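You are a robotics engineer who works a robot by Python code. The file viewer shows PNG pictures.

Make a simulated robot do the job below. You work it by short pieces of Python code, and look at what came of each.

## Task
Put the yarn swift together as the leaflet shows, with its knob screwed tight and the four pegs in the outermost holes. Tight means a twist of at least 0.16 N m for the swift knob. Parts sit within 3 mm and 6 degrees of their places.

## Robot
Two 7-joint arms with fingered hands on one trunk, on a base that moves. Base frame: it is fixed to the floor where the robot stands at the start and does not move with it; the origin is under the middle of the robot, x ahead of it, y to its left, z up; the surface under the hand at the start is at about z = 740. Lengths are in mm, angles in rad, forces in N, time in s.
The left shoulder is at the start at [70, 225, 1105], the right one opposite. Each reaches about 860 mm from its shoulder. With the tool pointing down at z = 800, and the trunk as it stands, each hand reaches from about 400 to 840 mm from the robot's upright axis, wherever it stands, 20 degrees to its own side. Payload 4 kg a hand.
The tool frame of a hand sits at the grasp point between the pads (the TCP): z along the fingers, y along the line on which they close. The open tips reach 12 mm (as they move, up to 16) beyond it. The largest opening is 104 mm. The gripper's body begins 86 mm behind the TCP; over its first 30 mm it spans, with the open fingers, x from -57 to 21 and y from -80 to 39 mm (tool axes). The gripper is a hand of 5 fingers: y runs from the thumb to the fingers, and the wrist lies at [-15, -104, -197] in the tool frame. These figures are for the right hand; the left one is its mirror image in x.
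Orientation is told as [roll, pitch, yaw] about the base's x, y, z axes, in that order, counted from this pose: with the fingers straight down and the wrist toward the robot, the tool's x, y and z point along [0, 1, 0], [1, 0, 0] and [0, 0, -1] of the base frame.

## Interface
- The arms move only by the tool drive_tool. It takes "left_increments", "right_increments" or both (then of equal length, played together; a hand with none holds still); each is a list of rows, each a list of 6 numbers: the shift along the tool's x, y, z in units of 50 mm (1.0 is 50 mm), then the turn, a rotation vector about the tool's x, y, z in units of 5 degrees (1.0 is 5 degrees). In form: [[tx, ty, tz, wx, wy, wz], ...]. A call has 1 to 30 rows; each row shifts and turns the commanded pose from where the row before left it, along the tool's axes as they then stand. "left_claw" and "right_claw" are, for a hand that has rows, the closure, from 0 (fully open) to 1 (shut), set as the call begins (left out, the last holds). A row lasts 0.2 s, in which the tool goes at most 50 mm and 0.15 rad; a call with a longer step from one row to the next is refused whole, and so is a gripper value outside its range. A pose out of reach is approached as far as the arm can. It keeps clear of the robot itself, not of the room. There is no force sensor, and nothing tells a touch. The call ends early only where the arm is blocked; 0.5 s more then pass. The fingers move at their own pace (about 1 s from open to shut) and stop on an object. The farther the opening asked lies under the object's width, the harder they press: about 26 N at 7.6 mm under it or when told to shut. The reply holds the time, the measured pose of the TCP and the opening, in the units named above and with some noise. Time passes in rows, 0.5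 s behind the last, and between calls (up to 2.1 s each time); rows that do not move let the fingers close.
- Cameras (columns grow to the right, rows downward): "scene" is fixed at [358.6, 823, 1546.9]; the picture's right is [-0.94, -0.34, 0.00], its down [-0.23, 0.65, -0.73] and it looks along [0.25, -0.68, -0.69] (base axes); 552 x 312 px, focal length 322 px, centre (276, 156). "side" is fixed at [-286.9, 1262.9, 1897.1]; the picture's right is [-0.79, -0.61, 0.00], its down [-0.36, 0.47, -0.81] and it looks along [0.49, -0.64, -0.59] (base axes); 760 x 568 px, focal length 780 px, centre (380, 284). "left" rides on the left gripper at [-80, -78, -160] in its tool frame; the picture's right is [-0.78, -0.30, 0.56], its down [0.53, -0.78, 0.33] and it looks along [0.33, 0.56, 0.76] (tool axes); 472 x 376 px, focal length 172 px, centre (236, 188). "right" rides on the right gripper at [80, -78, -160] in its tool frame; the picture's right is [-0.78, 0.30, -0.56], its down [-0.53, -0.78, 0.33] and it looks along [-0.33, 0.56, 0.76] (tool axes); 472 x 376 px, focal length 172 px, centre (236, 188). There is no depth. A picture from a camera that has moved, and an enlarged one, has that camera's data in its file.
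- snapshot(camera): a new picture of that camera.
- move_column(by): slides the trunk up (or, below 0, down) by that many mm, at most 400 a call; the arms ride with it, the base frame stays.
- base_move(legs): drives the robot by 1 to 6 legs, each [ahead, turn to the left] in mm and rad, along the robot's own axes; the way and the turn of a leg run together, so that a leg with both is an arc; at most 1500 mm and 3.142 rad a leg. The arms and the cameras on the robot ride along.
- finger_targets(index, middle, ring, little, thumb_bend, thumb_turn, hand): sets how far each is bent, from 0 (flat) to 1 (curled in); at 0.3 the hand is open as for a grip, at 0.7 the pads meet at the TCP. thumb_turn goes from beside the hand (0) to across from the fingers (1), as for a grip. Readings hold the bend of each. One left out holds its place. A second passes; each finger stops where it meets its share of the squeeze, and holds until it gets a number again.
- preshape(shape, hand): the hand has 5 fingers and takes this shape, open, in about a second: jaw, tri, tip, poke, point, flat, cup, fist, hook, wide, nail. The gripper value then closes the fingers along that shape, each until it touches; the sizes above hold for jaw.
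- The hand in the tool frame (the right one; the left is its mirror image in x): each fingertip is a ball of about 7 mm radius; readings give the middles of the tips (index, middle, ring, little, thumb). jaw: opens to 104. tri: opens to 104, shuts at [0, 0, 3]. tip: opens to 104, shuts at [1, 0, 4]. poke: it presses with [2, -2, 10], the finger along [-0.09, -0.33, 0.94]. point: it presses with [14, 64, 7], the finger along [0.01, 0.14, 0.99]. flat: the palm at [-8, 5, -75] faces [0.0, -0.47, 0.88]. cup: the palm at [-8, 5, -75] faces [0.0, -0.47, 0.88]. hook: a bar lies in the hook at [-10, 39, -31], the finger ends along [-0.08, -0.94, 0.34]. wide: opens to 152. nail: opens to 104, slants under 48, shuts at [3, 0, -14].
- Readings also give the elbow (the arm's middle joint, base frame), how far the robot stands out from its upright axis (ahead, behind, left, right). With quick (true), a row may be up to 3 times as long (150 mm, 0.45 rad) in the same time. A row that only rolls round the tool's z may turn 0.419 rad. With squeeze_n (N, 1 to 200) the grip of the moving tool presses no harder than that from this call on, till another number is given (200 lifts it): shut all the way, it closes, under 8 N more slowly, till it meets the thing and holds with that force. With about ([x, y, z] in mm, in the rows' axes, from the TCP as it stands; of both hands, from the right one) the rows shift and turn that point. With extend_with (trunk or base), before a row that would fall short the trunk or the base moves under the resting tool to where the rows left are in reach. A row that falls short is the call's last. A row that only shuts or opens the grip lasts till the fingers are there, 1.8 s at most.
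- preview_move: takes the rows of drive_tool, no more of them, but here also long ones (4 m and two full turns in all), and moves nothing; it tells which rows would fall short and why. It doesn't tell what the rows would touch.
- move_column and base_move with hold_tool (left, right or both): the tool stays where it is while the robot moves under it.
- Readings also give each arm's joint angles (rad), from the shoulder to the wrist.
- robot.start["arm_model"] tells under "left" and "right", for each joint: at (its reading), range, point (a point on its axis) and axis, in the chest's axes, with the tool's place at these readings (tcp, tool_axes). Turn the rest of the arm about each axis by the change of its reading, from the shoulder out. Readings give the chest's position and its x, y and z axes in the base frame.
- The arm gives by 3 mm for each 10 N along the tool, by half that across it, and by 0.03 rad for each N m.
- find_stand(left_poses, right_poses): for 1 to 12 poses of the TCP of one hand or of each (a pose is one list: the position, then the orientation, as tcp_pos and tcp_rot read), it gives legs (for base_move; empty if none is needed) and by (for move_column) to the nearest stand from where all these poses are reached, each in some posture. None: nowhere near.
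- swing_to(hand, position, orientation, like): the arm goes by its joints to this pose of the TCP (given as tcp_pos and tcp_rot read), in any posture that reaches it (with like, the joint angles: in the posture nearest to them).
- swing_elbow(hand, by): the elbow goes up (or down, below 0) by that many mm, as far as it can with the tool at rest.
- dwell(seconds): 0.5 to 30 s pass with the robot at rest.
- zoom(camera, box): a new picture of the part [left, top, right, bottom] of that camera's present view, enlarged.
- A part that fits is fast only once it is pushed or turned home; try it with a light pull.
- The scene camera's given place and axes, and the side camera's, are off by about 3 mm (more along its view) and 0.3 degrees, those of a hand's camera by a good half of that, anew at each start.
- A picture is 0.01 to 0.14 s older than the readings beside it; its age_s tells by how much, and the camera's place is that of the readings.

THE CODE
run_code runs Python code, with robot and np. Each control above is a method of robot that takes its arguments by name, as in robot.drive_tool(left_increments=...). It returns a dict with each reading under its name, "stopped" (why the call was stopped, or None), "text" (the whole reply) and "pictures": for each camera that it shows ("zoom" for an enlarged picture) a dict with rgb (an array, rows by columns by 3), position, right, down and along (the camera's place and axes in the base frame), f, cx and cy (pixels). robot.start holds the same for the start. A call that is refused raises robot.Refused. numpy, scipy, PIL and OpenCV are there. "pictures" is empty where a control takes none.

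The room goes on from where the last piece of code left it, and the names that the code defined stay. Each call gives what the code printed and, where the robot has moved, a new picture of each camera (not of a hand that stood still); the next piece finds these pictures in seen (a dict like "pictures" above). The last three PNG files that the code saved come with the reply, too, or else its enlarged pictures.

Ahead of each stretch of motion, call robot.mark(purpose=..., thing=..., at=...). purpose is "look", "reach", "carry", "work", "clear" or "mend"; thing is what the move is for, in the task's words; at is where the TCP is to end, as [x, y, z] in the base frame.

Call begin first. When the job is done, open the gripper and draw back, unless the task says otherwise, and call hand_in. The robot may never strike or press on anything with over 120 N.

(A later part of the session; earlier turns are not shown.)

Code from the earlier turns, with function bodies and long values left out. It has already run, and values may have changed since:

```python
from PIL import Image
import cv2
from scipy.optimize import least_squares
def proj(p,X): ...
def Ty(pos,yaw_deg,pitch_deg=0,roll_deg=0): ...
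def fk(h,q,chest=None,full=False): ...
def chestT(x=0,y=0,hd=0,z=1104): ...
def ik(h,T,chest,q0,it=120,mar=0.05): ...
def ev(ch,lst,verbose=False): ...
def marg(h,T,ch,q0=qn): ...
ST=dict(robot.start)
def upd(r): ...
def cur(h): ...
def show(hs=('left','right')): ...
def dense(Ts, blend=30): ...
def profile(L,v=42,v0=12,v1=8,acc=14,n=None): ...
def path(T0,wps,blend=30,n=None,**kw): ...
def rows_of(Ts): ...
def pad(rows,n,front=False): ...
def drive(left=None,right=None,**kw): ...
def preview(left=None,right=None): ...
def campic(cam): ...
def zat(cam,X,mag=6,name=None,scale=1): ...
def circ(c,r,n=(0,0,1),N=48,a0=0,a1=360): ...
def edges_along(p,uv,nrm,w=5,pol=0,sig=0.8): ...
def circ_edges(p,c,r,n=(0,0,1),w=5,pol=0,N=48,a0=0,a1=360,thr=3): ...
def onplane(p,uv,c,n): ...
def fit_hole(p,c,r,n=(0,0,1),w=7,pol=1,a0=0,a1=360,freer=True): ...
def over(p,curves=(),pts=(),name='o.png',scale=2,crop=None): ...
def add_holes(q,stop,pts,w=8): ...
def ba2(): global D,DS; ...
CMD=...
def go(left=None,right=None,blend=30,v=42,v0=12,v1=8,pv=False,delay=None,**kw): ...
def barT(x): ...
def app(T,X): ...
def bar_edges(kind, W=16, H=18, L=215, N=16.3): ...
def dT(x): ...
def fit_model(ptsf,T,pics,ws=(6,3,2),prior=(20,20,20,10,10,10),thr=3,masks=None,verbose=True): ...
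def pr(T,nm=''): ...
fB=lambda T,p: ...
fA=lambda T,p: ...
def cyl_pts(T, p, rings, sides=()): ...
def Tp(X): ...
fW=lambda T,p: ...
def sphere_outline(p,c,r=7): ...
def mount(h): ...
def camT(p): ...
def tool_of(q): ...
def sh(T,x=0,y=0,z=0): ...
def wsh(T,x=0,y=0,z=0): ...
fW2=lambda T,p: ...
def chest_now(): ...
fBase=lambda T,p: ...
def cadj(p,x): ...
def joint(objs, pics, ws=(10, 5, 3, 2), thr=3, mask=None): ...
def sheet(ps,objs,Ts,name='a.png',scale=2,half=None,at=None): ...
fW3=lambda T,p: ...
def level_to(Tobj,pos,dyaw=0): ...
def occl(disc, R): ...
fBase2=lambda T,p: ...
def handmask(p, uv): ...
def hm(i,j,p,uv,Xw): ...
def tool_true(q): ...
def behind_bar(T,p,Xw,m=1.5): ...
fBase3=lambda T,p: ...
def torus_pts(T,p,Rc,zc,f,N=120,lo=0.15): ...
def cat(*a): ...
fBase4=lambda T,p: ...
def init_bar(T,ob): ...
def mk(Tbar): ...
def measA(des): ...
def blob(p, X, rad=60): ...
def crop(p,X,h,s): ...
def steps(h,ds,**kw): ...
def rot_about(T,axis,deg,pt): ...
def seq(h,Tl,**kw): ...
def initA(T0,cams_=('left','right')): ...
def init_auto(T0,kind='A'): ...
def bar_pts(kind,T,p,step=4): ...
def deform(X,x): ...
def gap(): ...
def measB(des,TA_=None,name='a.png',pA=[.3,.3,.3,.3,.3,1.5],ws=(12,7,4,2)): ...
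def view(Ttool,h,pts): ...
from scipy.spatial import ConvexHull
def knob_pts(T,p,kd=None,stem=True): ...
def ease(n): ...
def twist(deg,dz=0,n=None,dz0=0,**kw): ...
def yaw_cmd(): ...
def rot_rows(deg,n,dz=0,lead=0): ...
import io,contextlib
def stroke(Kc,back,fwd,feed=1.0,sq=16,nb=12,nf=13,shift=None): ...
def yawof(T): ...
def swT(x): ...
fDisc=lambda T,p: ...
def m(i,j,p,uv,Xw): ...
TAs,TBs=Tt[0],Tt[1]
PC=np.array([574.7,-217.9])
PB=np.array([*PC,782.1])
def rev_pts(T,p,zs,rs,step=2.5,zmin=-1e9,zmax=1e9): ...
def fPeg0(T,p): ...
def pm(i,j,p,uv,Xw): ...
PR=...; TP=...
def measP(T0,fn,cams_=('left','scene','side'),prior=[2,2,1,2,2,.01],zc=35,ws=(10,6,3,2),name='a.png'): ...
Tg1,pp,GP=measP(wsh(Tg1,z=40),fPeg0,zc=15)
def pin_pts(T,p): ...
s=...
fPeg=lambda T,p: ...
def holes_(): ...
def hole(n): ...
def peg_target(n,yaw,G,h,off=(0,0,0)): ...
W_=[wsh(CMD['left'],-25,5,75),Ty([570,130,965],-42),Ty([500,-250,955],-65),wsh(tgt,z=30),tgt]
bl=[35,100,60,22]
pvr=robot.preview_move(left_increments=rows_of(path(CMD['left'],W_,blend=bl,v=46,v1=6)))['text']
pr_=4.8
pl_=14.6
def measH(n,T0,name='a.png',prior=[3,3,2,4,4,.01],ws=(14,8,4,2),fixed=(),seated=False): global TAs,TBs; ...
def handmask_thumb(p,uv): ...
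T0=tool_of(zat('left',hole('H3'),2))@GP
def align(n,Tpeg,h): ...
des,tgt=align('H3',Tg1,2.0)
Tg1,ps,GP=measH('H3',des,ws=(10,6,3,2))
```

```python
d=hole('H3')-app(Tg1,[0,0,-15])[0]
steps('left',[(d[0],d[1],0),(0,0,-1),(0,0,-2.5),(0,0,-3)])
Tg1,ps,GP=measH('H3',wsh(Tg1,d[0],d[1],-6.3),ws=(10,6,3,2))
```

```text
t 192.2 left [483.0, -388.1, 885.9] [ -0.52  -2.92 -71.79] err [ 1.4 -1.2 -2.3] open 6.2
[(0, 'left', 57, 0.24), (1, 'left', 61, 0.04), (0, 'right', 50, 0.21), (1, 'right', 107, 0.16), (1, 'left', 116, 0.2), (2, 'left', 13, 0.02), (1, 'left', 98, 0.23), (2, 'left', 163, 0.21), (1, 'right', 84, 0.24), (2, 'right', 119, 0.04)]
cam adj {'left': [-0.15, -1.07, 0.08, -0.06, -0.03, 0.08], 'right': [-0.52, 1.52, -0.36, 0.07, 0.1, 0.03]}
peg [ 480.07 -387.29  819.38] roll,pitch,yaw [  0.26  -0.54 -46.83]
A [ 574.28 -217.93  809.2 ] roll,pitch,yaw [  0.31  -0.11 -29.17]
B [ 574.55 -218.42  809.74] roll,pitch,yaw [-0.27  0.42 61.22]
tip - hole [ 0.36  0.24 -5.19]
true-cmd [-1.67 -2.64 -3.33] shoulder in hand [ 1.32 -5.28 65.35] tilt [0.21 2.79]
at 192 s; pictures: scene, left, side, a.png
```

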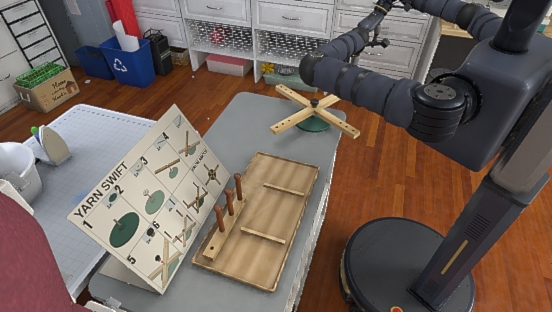

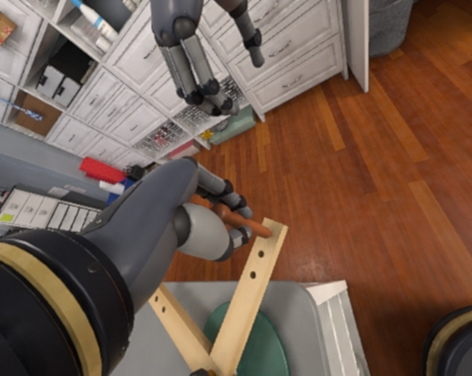

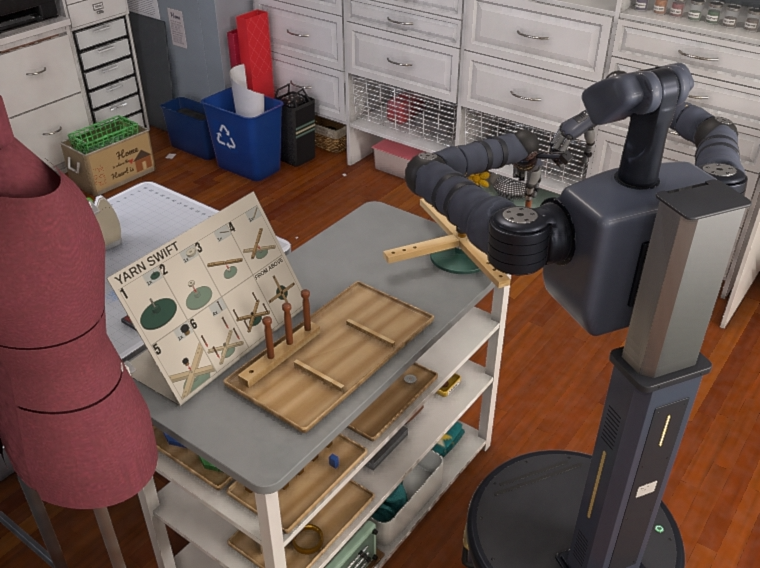

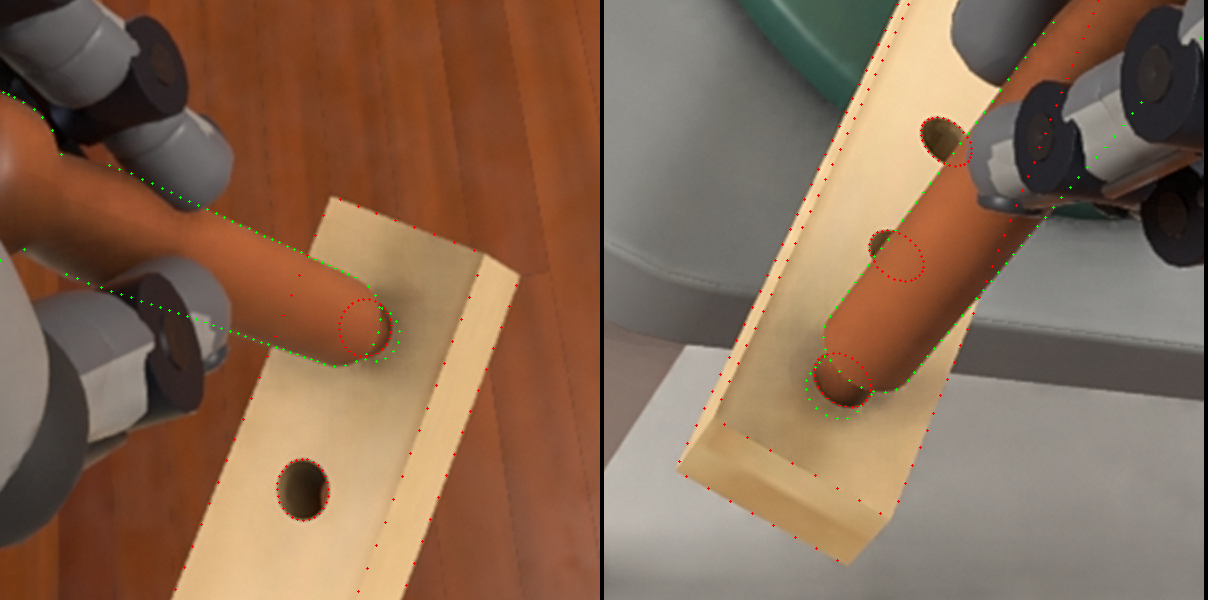

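```python
steps('left',[(-0.2,-0.1,-3),(0,0,-3.5),(0,0,-3),(0,0,-1.6)])
Tg1,ps,GP=measH('H3',wsh(Tg1,0,0,-10.3),ws=(12,7,3,2))
```

```text
t 193.4 left [481.3, -387.4, 876.2] [ -0.52  -2.92 -71.79] err [-0.1 -0.4 -0.9] open 6.2
[(0, 'left', 43, 0.04), (1, 'left', 42, 0.09), (0, 'right', 36, 0.03), (1, 'right', 106, 0.21), (1, 'left', 99, 0.13), (2, 'left', 9, 0.03), (1, 'left', 85, 0.16), (2, 'left', 149, 0.22), (1, 'right', 89, 0.46), (2, 'right', 122, 0.03)]
cam adj {'left': [-0.55, -0.54, 0.46, 0.05, 0.01, 0.14], 'right': [-0.61, 1.75, -0.32, 0.04, 0.08, 0.04]}
peg [ 479.89 -387.38  809.04] roll,pitch,yaw [  0.17  -0.55 -46.83]
A [ 574.35 -217.99  809.12] roll,pitch,yaw [  0.36   0.1  -29.18]
B [ 574.54 -218.41  809.81] roll,pitch,yaw [-0.22  0.4  61.28]
tip - hole [  0.16   0.18 -14.74]
true-cmd [-1.78 -2.5  -2.61] shoulder in hand [ 1.44 -5.26 65.3 ] tilt [0.15 2.82]
at 193 s; pictures: scene, left, side, a.png
```

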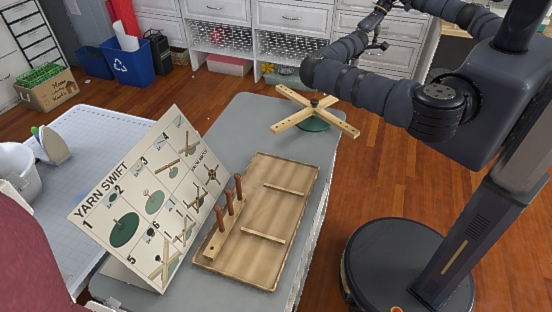

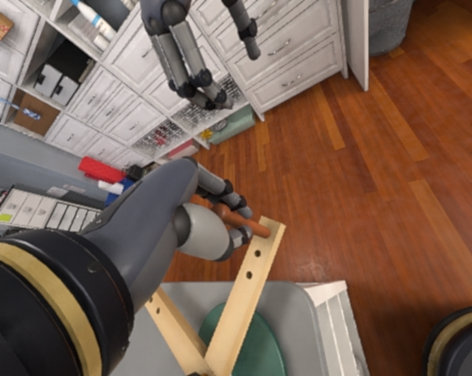

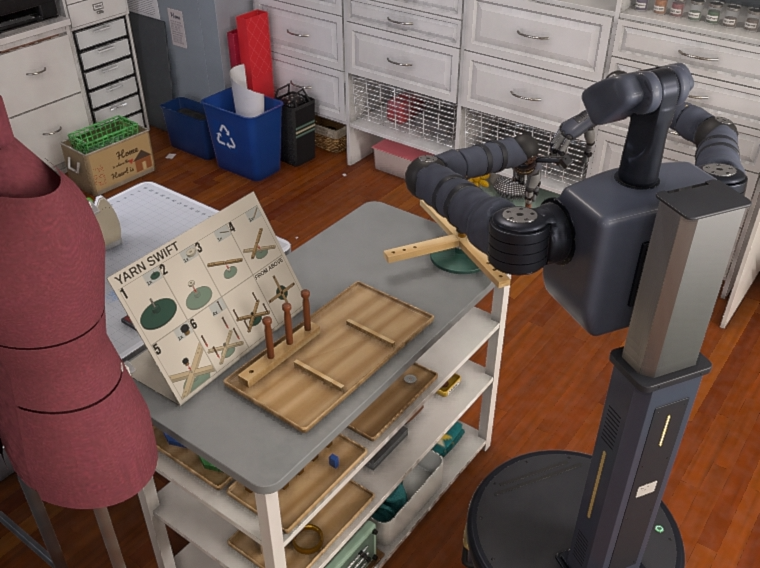

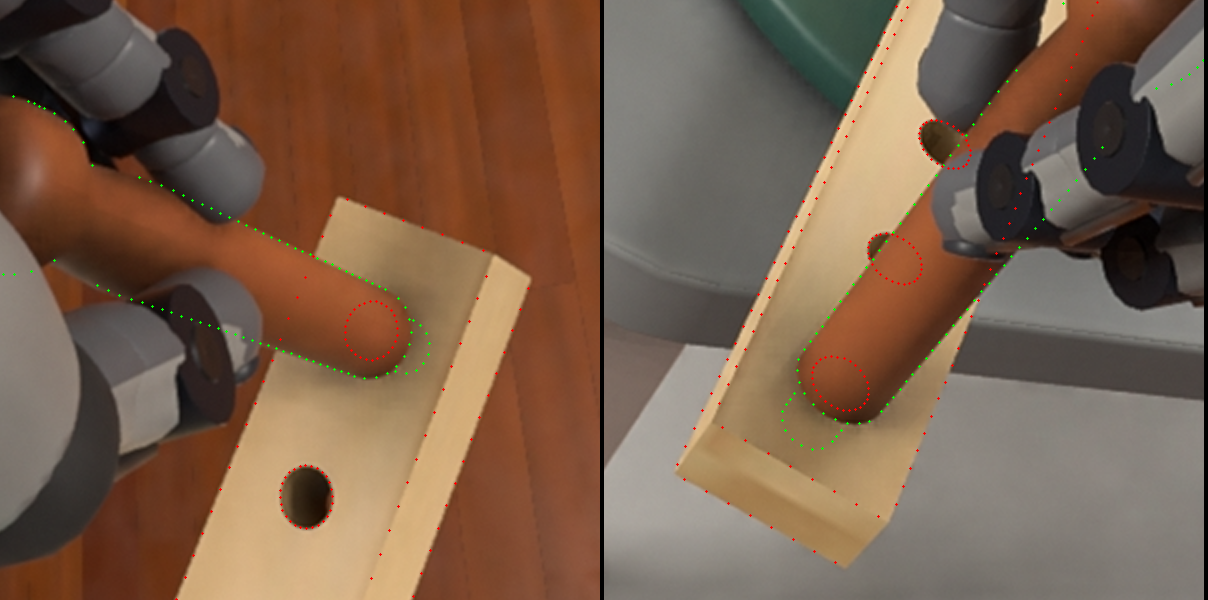

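```python
PLACED={'H3':Tg1}
def fetch(k,via,yaw=-25):
    robot.mark(purpose='clear',thing='peg %d'%k,at=[float(x) for x in(CMD['left'][:3,3]+[0,0,80]).round()])
    r=drive(left=[[0]*6],left_claw=0.57)
    X=TP[k][:3,3]
    T=sh(Ty([X[0]+4.5,X[1]+1.8,833],yaw),-0.6,2.6,0)
    W_=[wsh(CMD['left'],z=115)]+via+[wsh(T,z=115),wsh(T,z=68)]
    bl=[40]+[90]*len(via)+[35]
    pvr=robot.preview_move(left_increments=rows_of(path(CMD['left'],W_,blend=bl,v=47)))['text']
    if 'every row is in reach' not in pvr: print(pvr);return False
    robot.mark(purpose='reach',thing='peg %d'%(k+1),at=[float(x) for x in T[:3,3].round()])
    go(left=W_,blend=bl,v=47);return True
def look_peg(k):
    pics=[zat('left',TP[k][:3,3]+[0,0,60],3.5),zat('scene',TP[k][:3,3]+[0,0,40],6),zat('side',TP[k][:3,3]+[0,0,40],6)]
    def m(i,j,p,uv,Xw): return np.full(len(uv),j==0)|(Xw[:,2]<800)
    Tt,pp=joint([(fPeg0,TP[k],[.4,.4,.3,.3,.3,.01])],pics[:1],ws=(12,7,3,2),mask=m)
    TL=tool_true(pp[0]);g=app(np.linalg.inv(TL)@Tt[0],[0,0,62])[0];print('true-cmd',TL[:3,3]-CMD['left'][:3,3],'shaft in tool',g)
    sheet(pp+pics[1:],[(fPeg0,)],Tt,half=150,at=TP[k][:3,3]+[0,0,55],scale=1);return g
if fetch(1,[Ty([560,50,975],-48)]): g=look_peg(1)
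```

```text
t 200.4 left [676.0, 391.3, 900.5] [  0.11   0.23 -24.98] err [-4.   0.1 -0.5] open 44.7 q [ 1.72  2.02 -1.72  1.7   1.67 -0.94 -0.27]
[(0, 'left', 97, 0.24)]
cam adj {'left': [0.49, -1.1, -0.08, 0.0, 0.1, -0.04]}
true-cmd [-4.72 -1.11 -0.99] shaft in tool [-0.16 -1.71 69.21]
at 200 s; pictures: scene, left, side, a.png
```

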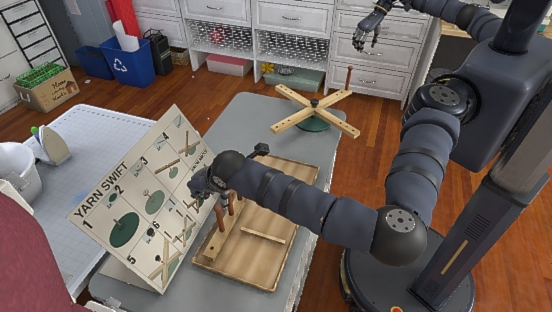

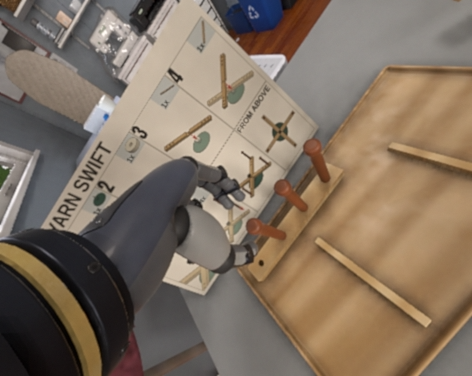

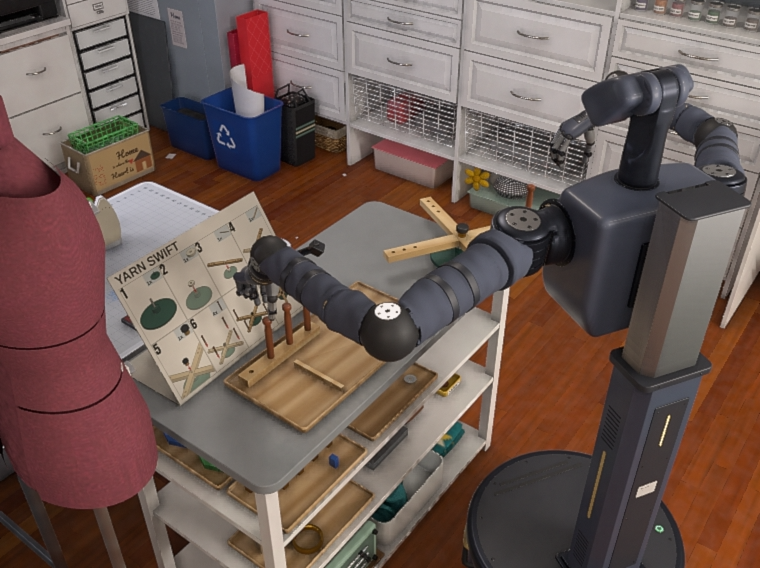

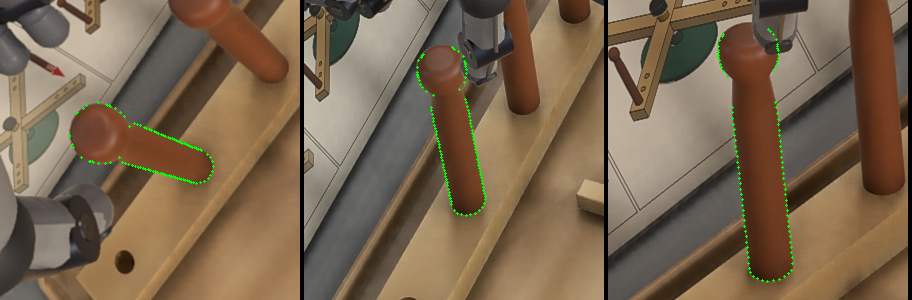

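```python
def meas_swift(cams_=('right','scene')):
    global TAs,TBs
    pics=[]
    for c_ in cams_:
        for T,y in((TAs,165),(TAs,-165),(TBs,165),(TBs,-165)): pics.append(zat(c_,app(T,[0,y,0])[0],6))
    def m(k,j,p,uv,Xw): return hm(k,j,p,uv,Xw)&(np.linalg.norm(Xw[:,:2]-PC,axis=1)>45)
    TA0=barT([574.35,-218.0,809.3,0,0,yawof(TAs)]);TB0=barT([574.5,-218.3,809.3,0,0,yawof(TBs)])
    with contextlib.redirect_stdout(io.StringIO()): (TAs,TBs),pp=joint([(fA,TA0,[.3,.3,.3,.5,1,3]),(fB,TB0,[.3,.3,.3,.5,1,3])],pics,ws=(12,7,3,2),mask=m)
    pr(TAs,'A');pr(TBs,'B')
meas_swift()
def grip_peg(k,g):
    T=CMD['left'];dx,dy=g[0]-0.9,g[1]+2.4
    go(left=[sh(T,dx,dy,14),sh(T,dx,dy,g[2]-3.2)],v=22,v1=5,blend=7)
    r=drive(left=[[0]*6]*3,left_claw=1.0,squeeze_n=14)
    print(ST['left_fingertips'],ST['left_opening'])
    return measP(TP[k],fPeg0)
Tg,pp,GP2=grip_peg(1,g)
GPn=GP.copy()
def carry_rows(n,yaw,via,off):
    tgt=peg_target(n,yaw,GPn,15+14,off=off);T=CMD['left']
    slow=[wsh(T,z=z) for z in(3,8,15,24)]
    W_=[wsh(T,-30,5,125)]+via+[wsh(tgt,z=30),tgt]
    return slow+path(slow[-1],W_,blend=[35]+[90]*(len(via)-1)+[60,22],v=47,v0=12,v1=6,acc=18)[1:]
Tl=carry_rows('H4',-48,[Ty([610,200,965],-32),Ty([720,-220,950],-45)],(-2,-2,-2))
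print(len(Tl),Tl[-1][:3,3],robot.preview_move(left_increments=rows_of([CMD['left']]+Tl+[wsh(Tl[-1],z=-30)])[:30])['text'])
```

```text
A [ 574.26 -217.98  809.31] roll,pitch,yaw [ -0.03   0.47 -29.17]
B [ 574.43 -218.03  809.22] roll,pitch,yaw [-0.19  0.04 60.95]
t 201.8 left [677.1, 391.2, 836.5] [  0.23   0.23 -24.98] err [-3.1  1.2  1.5] open 44.7 q [ 1.74  2.   -1.94  1.66  1.67 -0.74 -0.32]
[[-8.3, 7.9, 4.1], [8.6, 7.7, 3.8], [25.3, -7.6, -59.6], [36.3, -7.1, -65.7], [-0.9, -15.2, 2.7]] 6.2
[(0, 'left', 44, 0.13), (0, 'scene', 47, 0.03), (0, 'side', 49, 0.06)]
cam adj {'left': [-0.61, -0.52, -0.7, -0.04, 0.07, -0.01], 'scene': [-0.02, 0.01, -0.01, 0.0, 0.0, -0.0], 'side': [0.03, 0.01, 0.02, -0.0, -0.0, 0.0]}
peg [672.92 390.62 768.85] roll,pitch,yaw [-1.05  0.25 -0.  ]
true-cmd [-4.35 -0.13  0.02] shoulder in hand [-0.86 -2.8  66.17] tilt [-0.38 -0.98]
26 [ 746.45 -312.97  905.57] every row is in reach
left fingertips at the last pose, as now bent (base frame): [[745.0, -325.0, 870.0], [757.0, -312.0, 870.0], [757.0, -289.0, 933.0], [765.0, -281.0, 939.0], [735.0, -302.0, 870.0]]
at 204 s; pictures: scene, left, side, a.png
```

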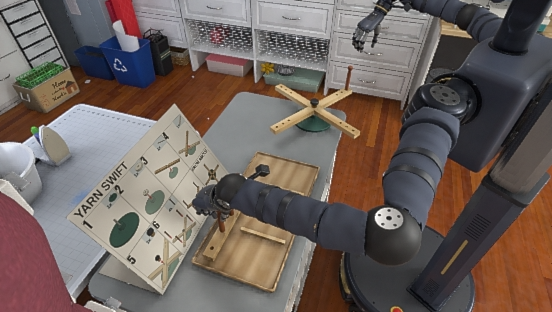

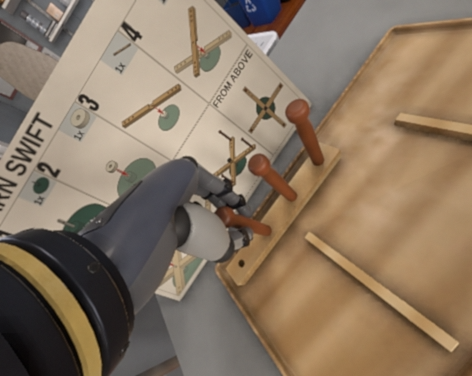

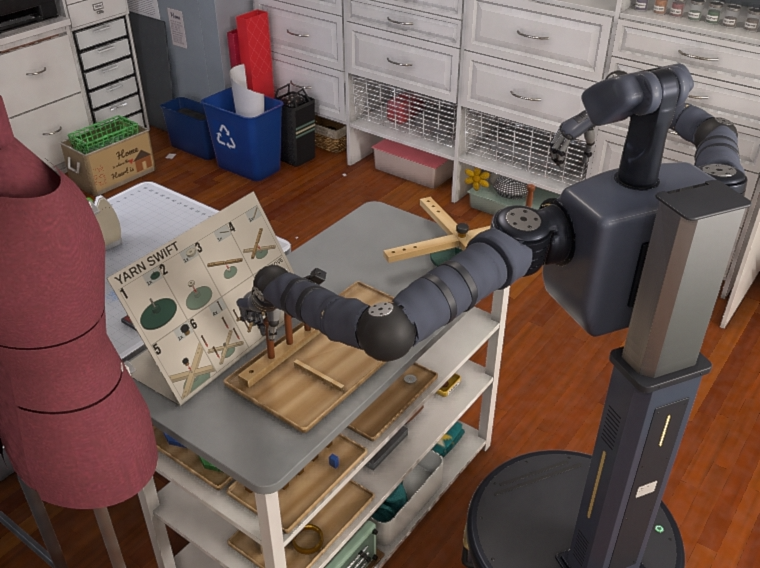

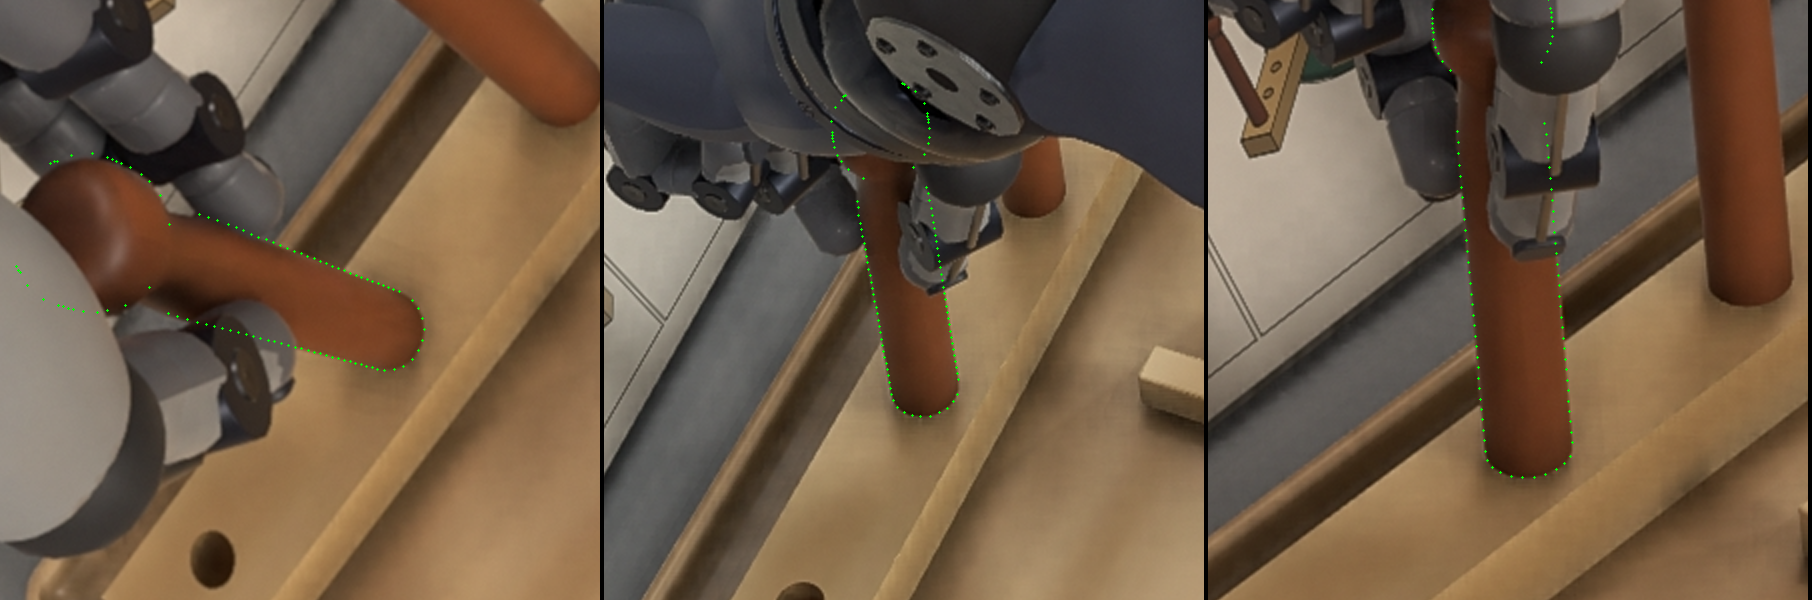

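```python
def carry(k,n,yaw,via,off,G):
    global GPn
    GPn=G@Tp([0,0,-0.8]);Tl=carry_rows(n,yaw,via,off)
    pvr=robot.preview_move(left_increments=rows_of([CMD['left']]+Tl+[wsh(Tl[-1],z=-30)])[:30])['text']
    if 'every row is in reach' not in pvr or len(Tl)>30: print(len(Tl),pvr);return None
    robot.mark(purpose='carry',thing='peg %d'%(k+1),at=[float(x) for x in(Tl[-1][:3,3]-[0,0,29]).round()])
    seq('left',Tl);print(np.array(ST['left_joint angles']))
    T0=tool_of(zat('left',hole(n),2))@GPn
    return measH(n,T0,ws=(18,12,7,4,2))
Tg,ps,GP2=carry(1,'H4',-48,[Ty([610,200,965],-32),Ty([720,-220,950],-45)],(-2,-2,-2),GP2)
```

```text
t 209.8 left [749.1, -312.2, 904.5] [ -0.29   1.15 -47.56] err [-0.8  0.2 -2.5] open 5.3
[ 1.51  0.2  -1.5   0.79  1.28 -0.98  0.35]
[(0, 'left', 64, 0.2), (1, 'left', 124, 0.05), (0, 'right', 67, 0.21), (1, 'right', 192, 0.03), (1, 'left', 170, 0.04), (1, 'left', 58, 0.07), (2, 'left', 9, 0.15), (1, 'right', 173, 0.04), (2, 'right', 223, 0.16)]
cam adj {'left': [-0.93, -0.21, 0.49, -0.06, 0.16, -0.01], 'right': [-0.35, 0.73, -0.61, 0.03, -0.01, 0.19]}
peg [ 738.37 -311.72  836.51] roll,pitch,yaw [  4.61  -2.03 -22.51]
A [ 574.42 -217.98  809.28] roll,pitch,yaw [  0.31   0.64 -28.99]
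B [ 574.38 -218.05  809.26] roll,pitch,yaw [-0.38  0.01 60.95]
tip - hole [-7.18  0.64 12.34]
true-cmd [-3.3  -1.14 -3.1 ] shoulder in hand [-4.52 -5.42 67.54] tilt [3.54 2.07]
at 210 s; pictures: scene, left, side, a.png
```

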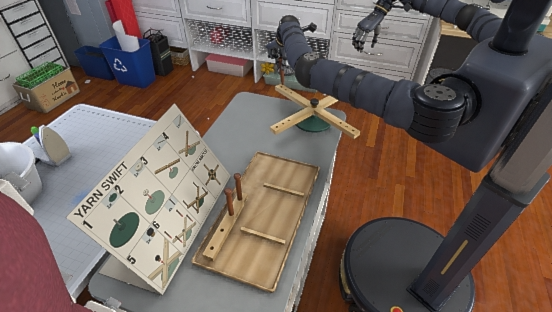

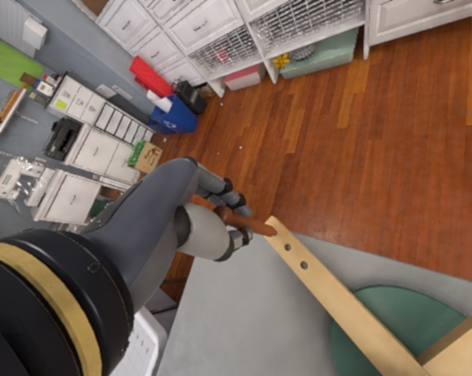

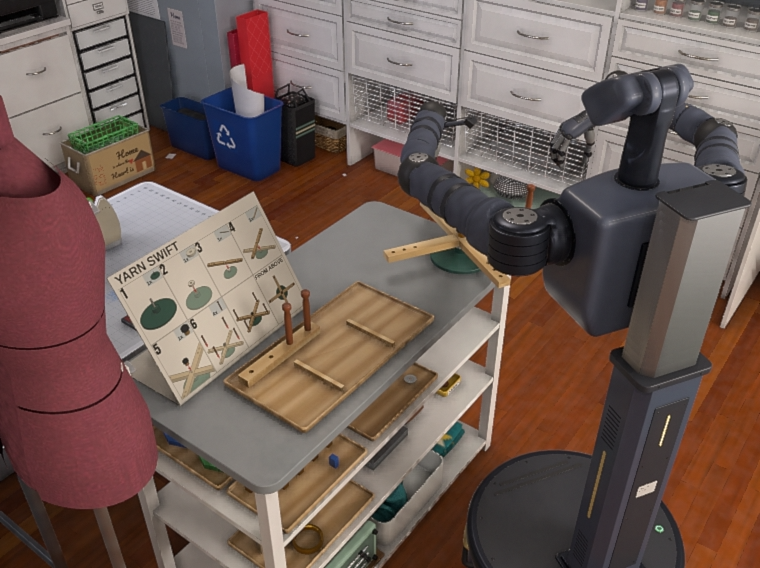

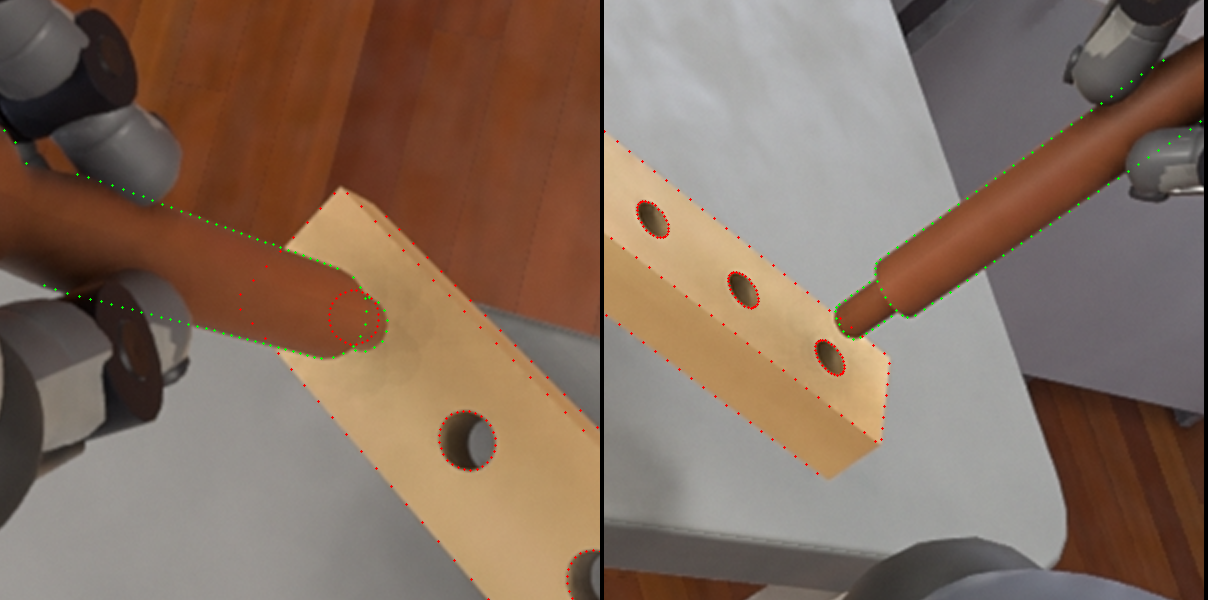

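```python
def approach(n,Tpeg,h=3.0,fixed=()):
    des,tgt=align(n,Tpeg,h)
    go(left=[wsh(tgt,z=4),tgt],v=9,v0=6,v1=3,blend=4)
    return measH(n,des,ws=(14,9,5,3,2),fixed=fixed)
Tg,ps,GP2=approach('H4',Tg,fixed=('scene',))
```

```text
t 211.2 left [748.5, -312.3, 897.0] [  3.5   -2.29 -47.67] err [-1.   0.9 -1.4] open 5.2 q [ 1.52  0.23 -1.59  0.89  1.2  -0.91  0.47]
[(0, 'left', 61, 0.23), (1, 'left', 117, 0.03), (0, 'right', 65, 0.22), (1, 'right', 180, 0.01), (1, 'left', 157, 0.02), (1, 'left', 63, 0.03), (1, 'right', 173, 0.03), (2, 'right', 224, 0.17), (0, 'scene', 58, 0.24), (1, 'scene', 205, 0.02), (2, 'scene', 18, 0.1)]
cam adj {'left': [-0.88, -0.73, -0.42, -0.01, 0.04, 0.09], 'right': [-0.57, 1.27, -0.12, 0.02, 0.08, 0.1], 'scene': [0.04, -0.03, 0.04, -0.0, -0.0, 0.0]}
peg [ 745.62 -310.53  827.67] roll,pitch,yaw [  0.41   1.8  -22.59]
A [ 574.3  -217.95  809.24] roll,pitch,yaw [  0.33   0.58 -29.09]
B [ 574.46 -218.05  809.17] roll,pitch,yaw [-0.31  0.12 60.9 ]
tip - hole [1.47 2.47 3.92]
true-cmd [-1.88 -1.36 -2.89] shoulder in hand [-2.88 -6.87 67.63] tilt [2.03 3.26]
at 211 s; pictures: scene, left, side, a.png
```

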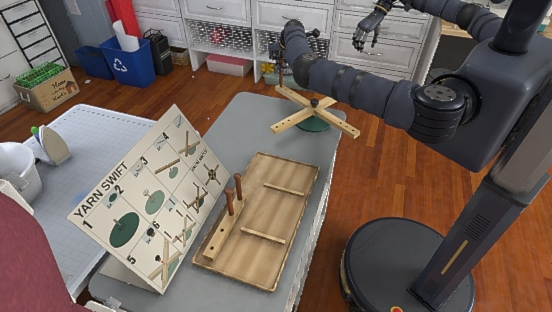

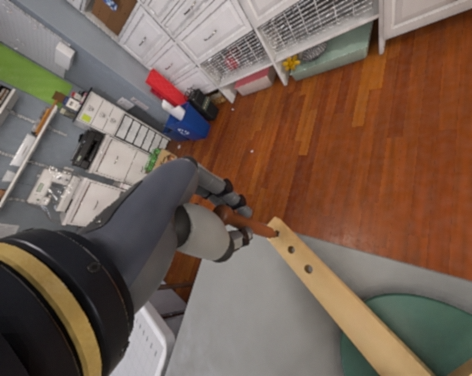

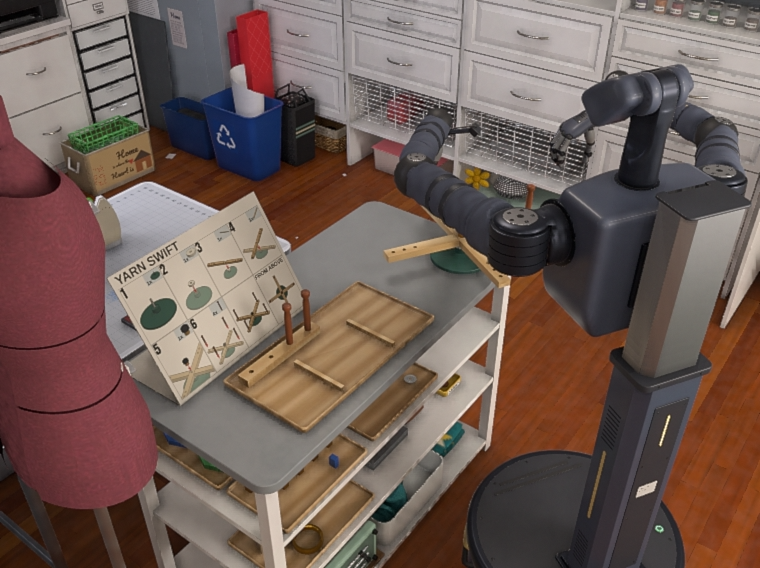

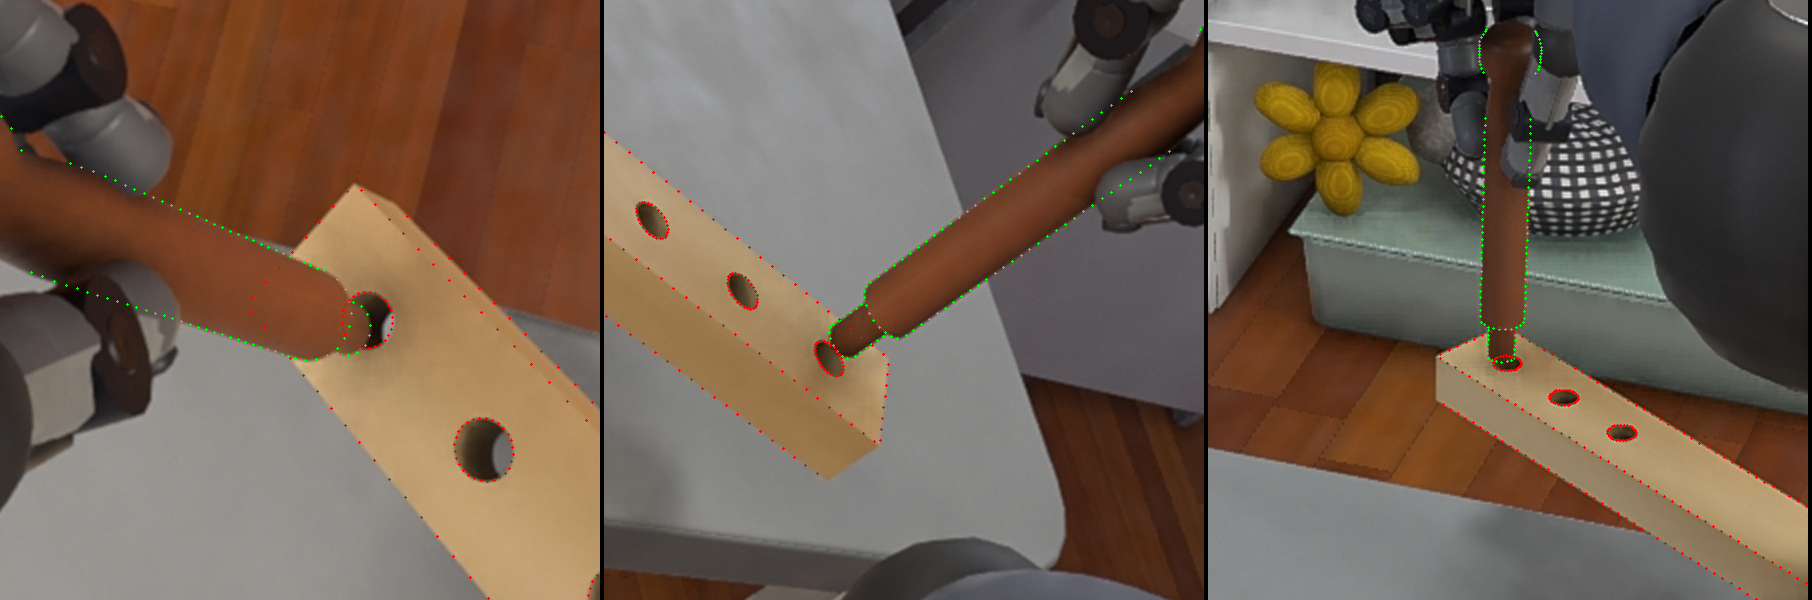

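```python
des,tgt=align('H4',Tg,1.5)
seq('left',[wsh(tgt,z=1.5),tgt])
Tg,ps,GP2=measH('H4',des,ws=(12,8,4,2),fixed=('scene',))
print(ST['left_fingertips'])
```

```text
t 211.9 left [747.4, -311.9, 893.0] [  2.12  -3.09 -47.61] err [-1.1  1.1 -3.1] open 5.2
[(0, 'left', 62, 0.2), (1, 'left', 104, 0.04), (0, 'right', 62, 0.21), (1, 'right', 173, 0.04), (1, 'left', 153, 0.02), (1, 'left', 63, 0.03), (1, 'right', 172, 0.05), (2, 'right', 220, 0.18), (0, 'scene', 61, 0.23), (1, 'scene', 201, 0.03), (2, 'scene', 17, 0.17)]
cam adj {'left': [-1.24, -0.23, -0.06, -0.1, 0.12, 0.08], 'right': [-0.72, 1.12, -0.18, 0.01, 0.04, 0.11], 'scene': [0.04, -0.02, 0.02, -0.0, -0.0, 0.0]}
peg [ 744.36 -312.29  824.72] roll,pitch,yaw [  0.16   0.2  -22.59]
A [ 574.26 -217.93  809.22] roll,pitch,yaw [  0.43   0.61 -29.07]
B [ 574.48 -218.07  809.15] roll,pitch,yaw [-0.36  0.1  60.97]
tip - hole [-0.03  0.12  0.92]
true-cmd [-1.8  -1.47 -3.32] shoulder in hand [-2.82 -6.88 67.69] tilt [2.04 3.35]
[[-8.3, 7.2, 4.1], [8.9, 6.5, 3.7], [24.8, -3.1, -65.0], [36.8, -4.8, -70.2], [0.6, -13.8, 3.6]]
at 212 s; pictures: scene, side, a.png
```

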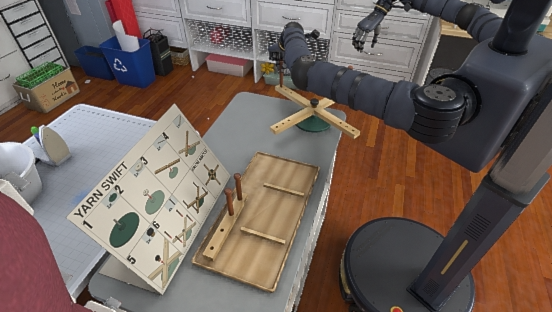

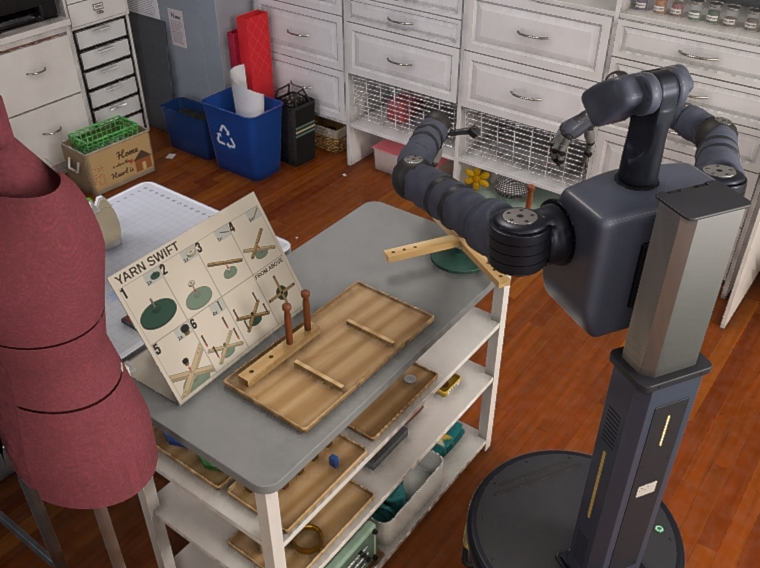

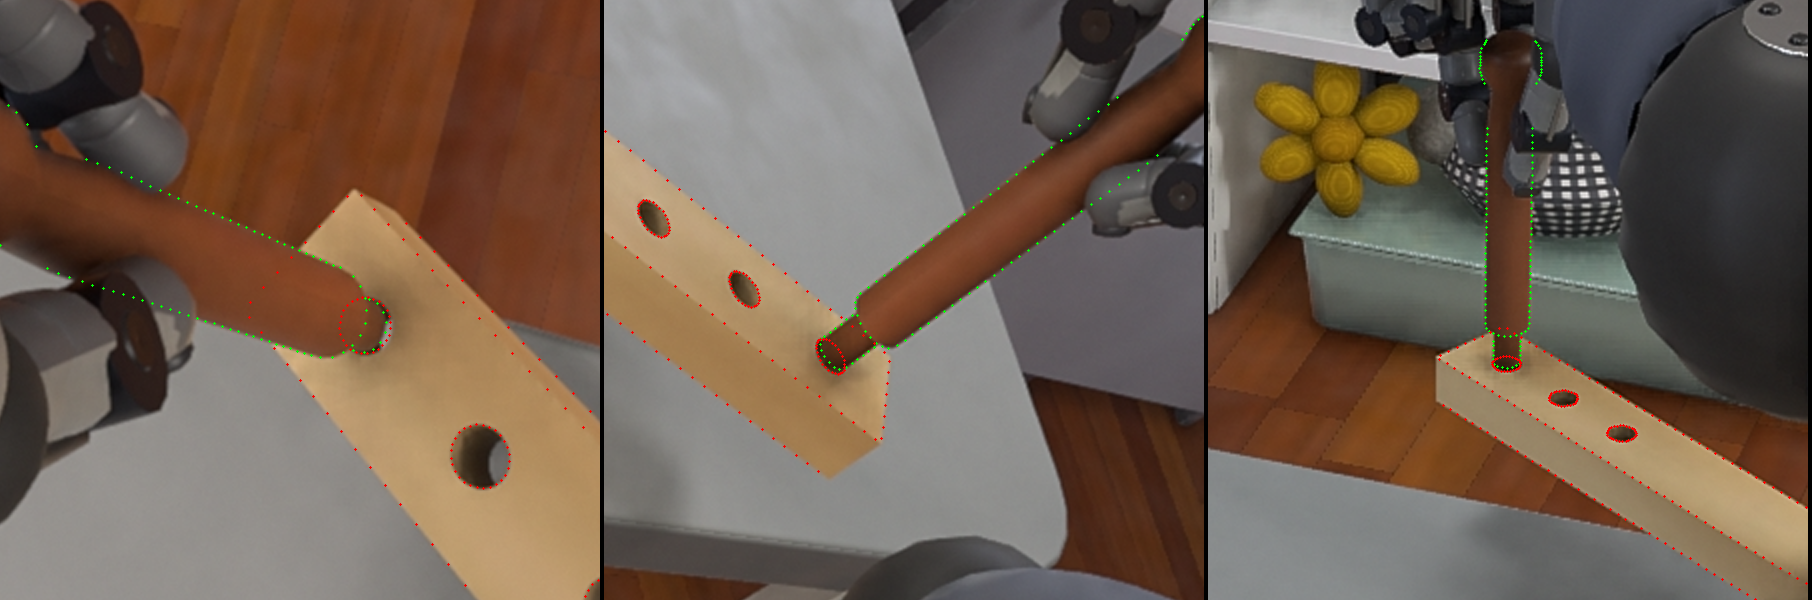

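```python
import inspect
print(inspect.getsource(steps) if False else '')
print(CMD['left'][:3,3], Tg[:3,3])
p=CMD['left'][:3,3]
robot.mark(purpose='carry',thing='peg 2 into the outermost hole',at=[float(p[0]),float(p[1]),float(p[2]-17)])
r=steps('left',[(0,0,-1.5),(0,0,-2.5),(0,0,-2.5)])
Tg2,ps,G2=measH('H4',wsh(Tg,z=-6.5),fixed=('scene',))
```

```text
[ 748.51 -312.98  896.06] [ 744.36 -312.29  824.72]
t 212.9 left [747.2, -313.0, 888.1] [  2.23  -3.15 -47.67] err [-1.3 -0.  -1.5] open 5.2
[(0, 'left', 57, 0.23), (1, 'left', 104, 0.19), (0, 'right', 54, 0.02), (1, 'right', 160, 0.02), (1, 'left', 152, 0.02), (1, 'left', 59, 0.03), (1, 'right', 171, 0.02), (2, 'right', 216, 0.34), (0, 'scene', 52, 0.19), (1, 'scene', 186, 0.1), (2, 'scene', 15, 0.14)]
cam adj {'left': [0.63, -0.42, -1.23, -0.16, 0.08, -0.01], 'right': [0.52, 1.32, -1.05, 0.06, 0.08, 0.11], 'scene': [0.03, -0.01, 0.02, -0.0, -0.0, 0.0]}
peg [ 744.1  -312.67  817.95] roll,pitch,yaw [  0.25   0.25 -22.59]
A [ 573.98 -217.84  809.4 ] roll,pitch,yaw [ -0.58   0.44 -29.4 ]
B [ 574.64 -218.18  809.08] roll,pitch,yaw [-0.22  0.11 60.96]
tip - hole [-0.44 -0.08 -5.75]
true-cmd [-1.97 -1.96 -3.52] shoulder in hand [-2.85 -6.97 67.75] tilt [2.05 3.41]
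at 213 s; pictures: scene, left, side, a.png
```

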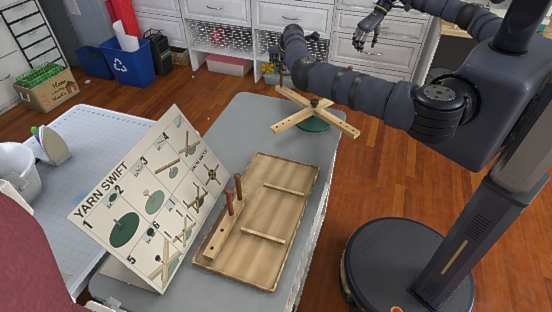

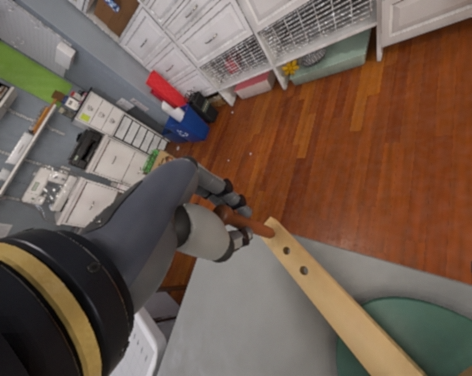

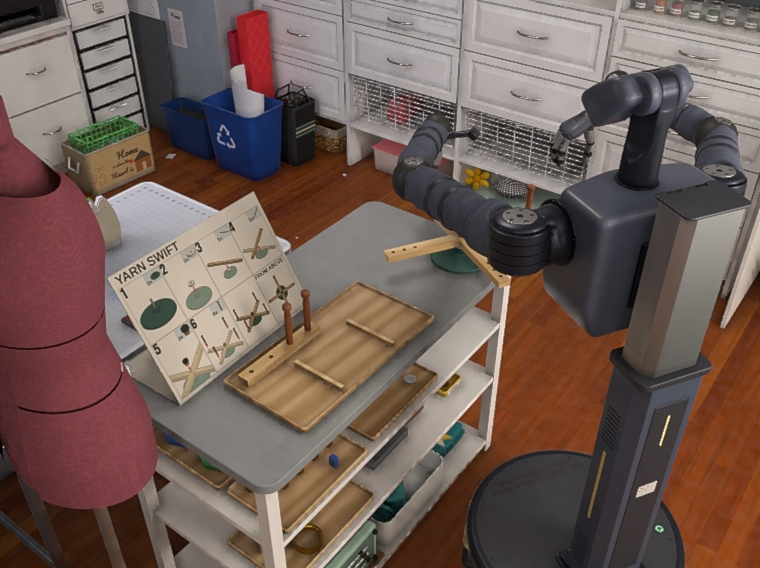

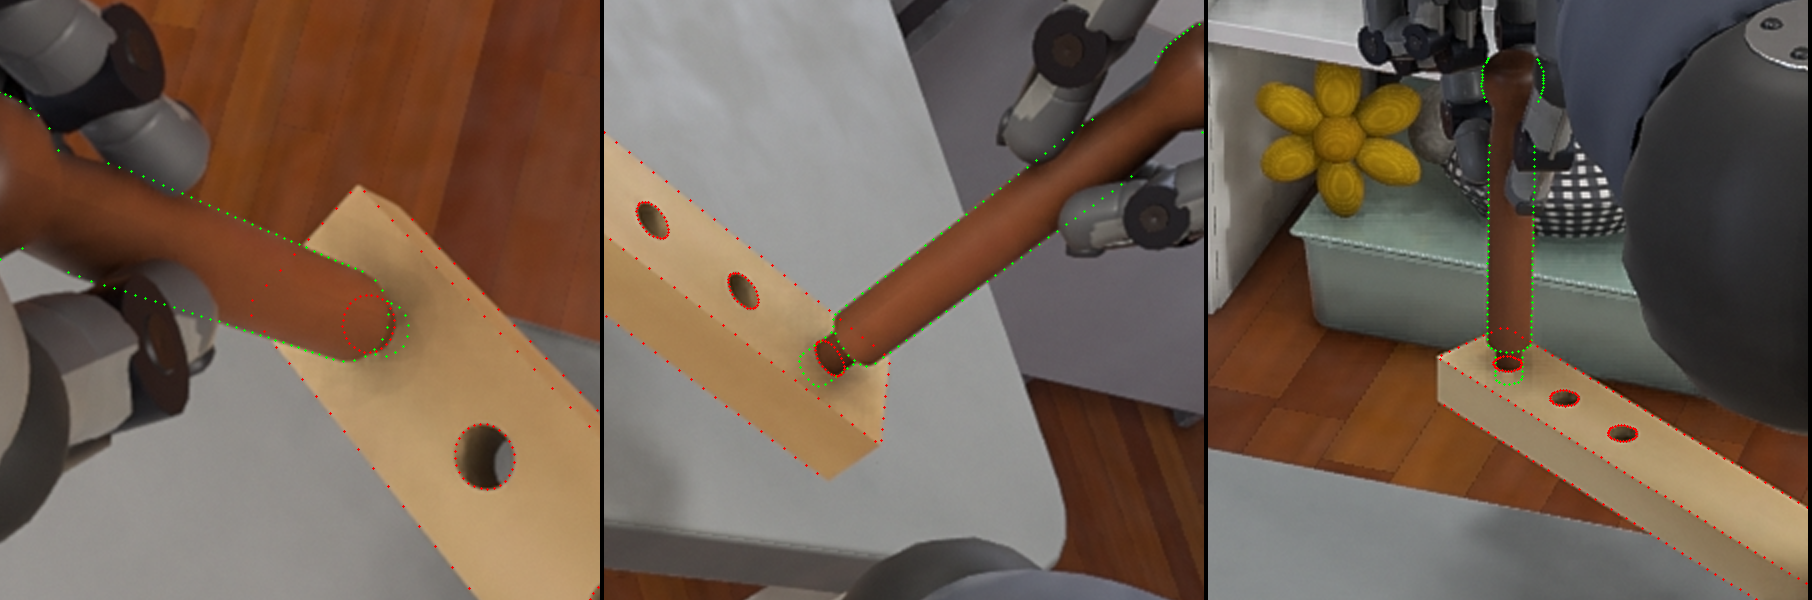

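```python
r=steps('left',[(0,0,-3.5),(0,0,-3.5),(0,0,-2.2),(0,0,-1.3)])
Tg3,ps,G3=measH('H4',wsh(Tg2,z=-9.2),fixed=('scene',))
```

```text
t 214.0 left [747.6, -313.7, 875.8] [  2.23  -3.15 -47.67] err [-0.9 -0.7 -3.3] open 5.2
[(0, 'left', 46, 0.25), (1, 'left', 97, 0.05), (0, 'right', 38, 0.02), (1, 'right', 160, 0.21), (1, 'left', 149, 0.02), (1, 'left', 56, 0.03), (1, 'right', 173, 0.03), (2, 'right', 218, 0.33), (0, 'scene', 38, 0.23), (1, 'scene', 184, 0.05), (2, 'scene', 11, 0.05)]
cam adj {'left': [0.24, -0.46, -0.64, -0.09, 0.1, 0.04], 'right': [0.08, 1.31, -0.83, 0.05, 0.08, 0.07], 'scene': [0.04, 0.02, -0.0, 0.0, -0.0, 0.0]}
peg [ 744.06 -312.79  807.62] roll,pitch,yaw [  0.16   0.31 -22.59]
A [ 573.82 -217.89  809.48] roll,pitch,yaw [ -0.69   0.46 -29.48]
B [ 574.7  -218.21  809.16] roll,pitch,yaw [-0.37  0.64 60.74]
tip - hole [ -0.14   0.47 -14.37]
true-cmd [-2.02 -2.13 -3.78] shoulder in hand [-2.76 -6.98 67.33] tilt [1.93 3.35]
at 214 s; pictures: scene, left, side, a.png
```

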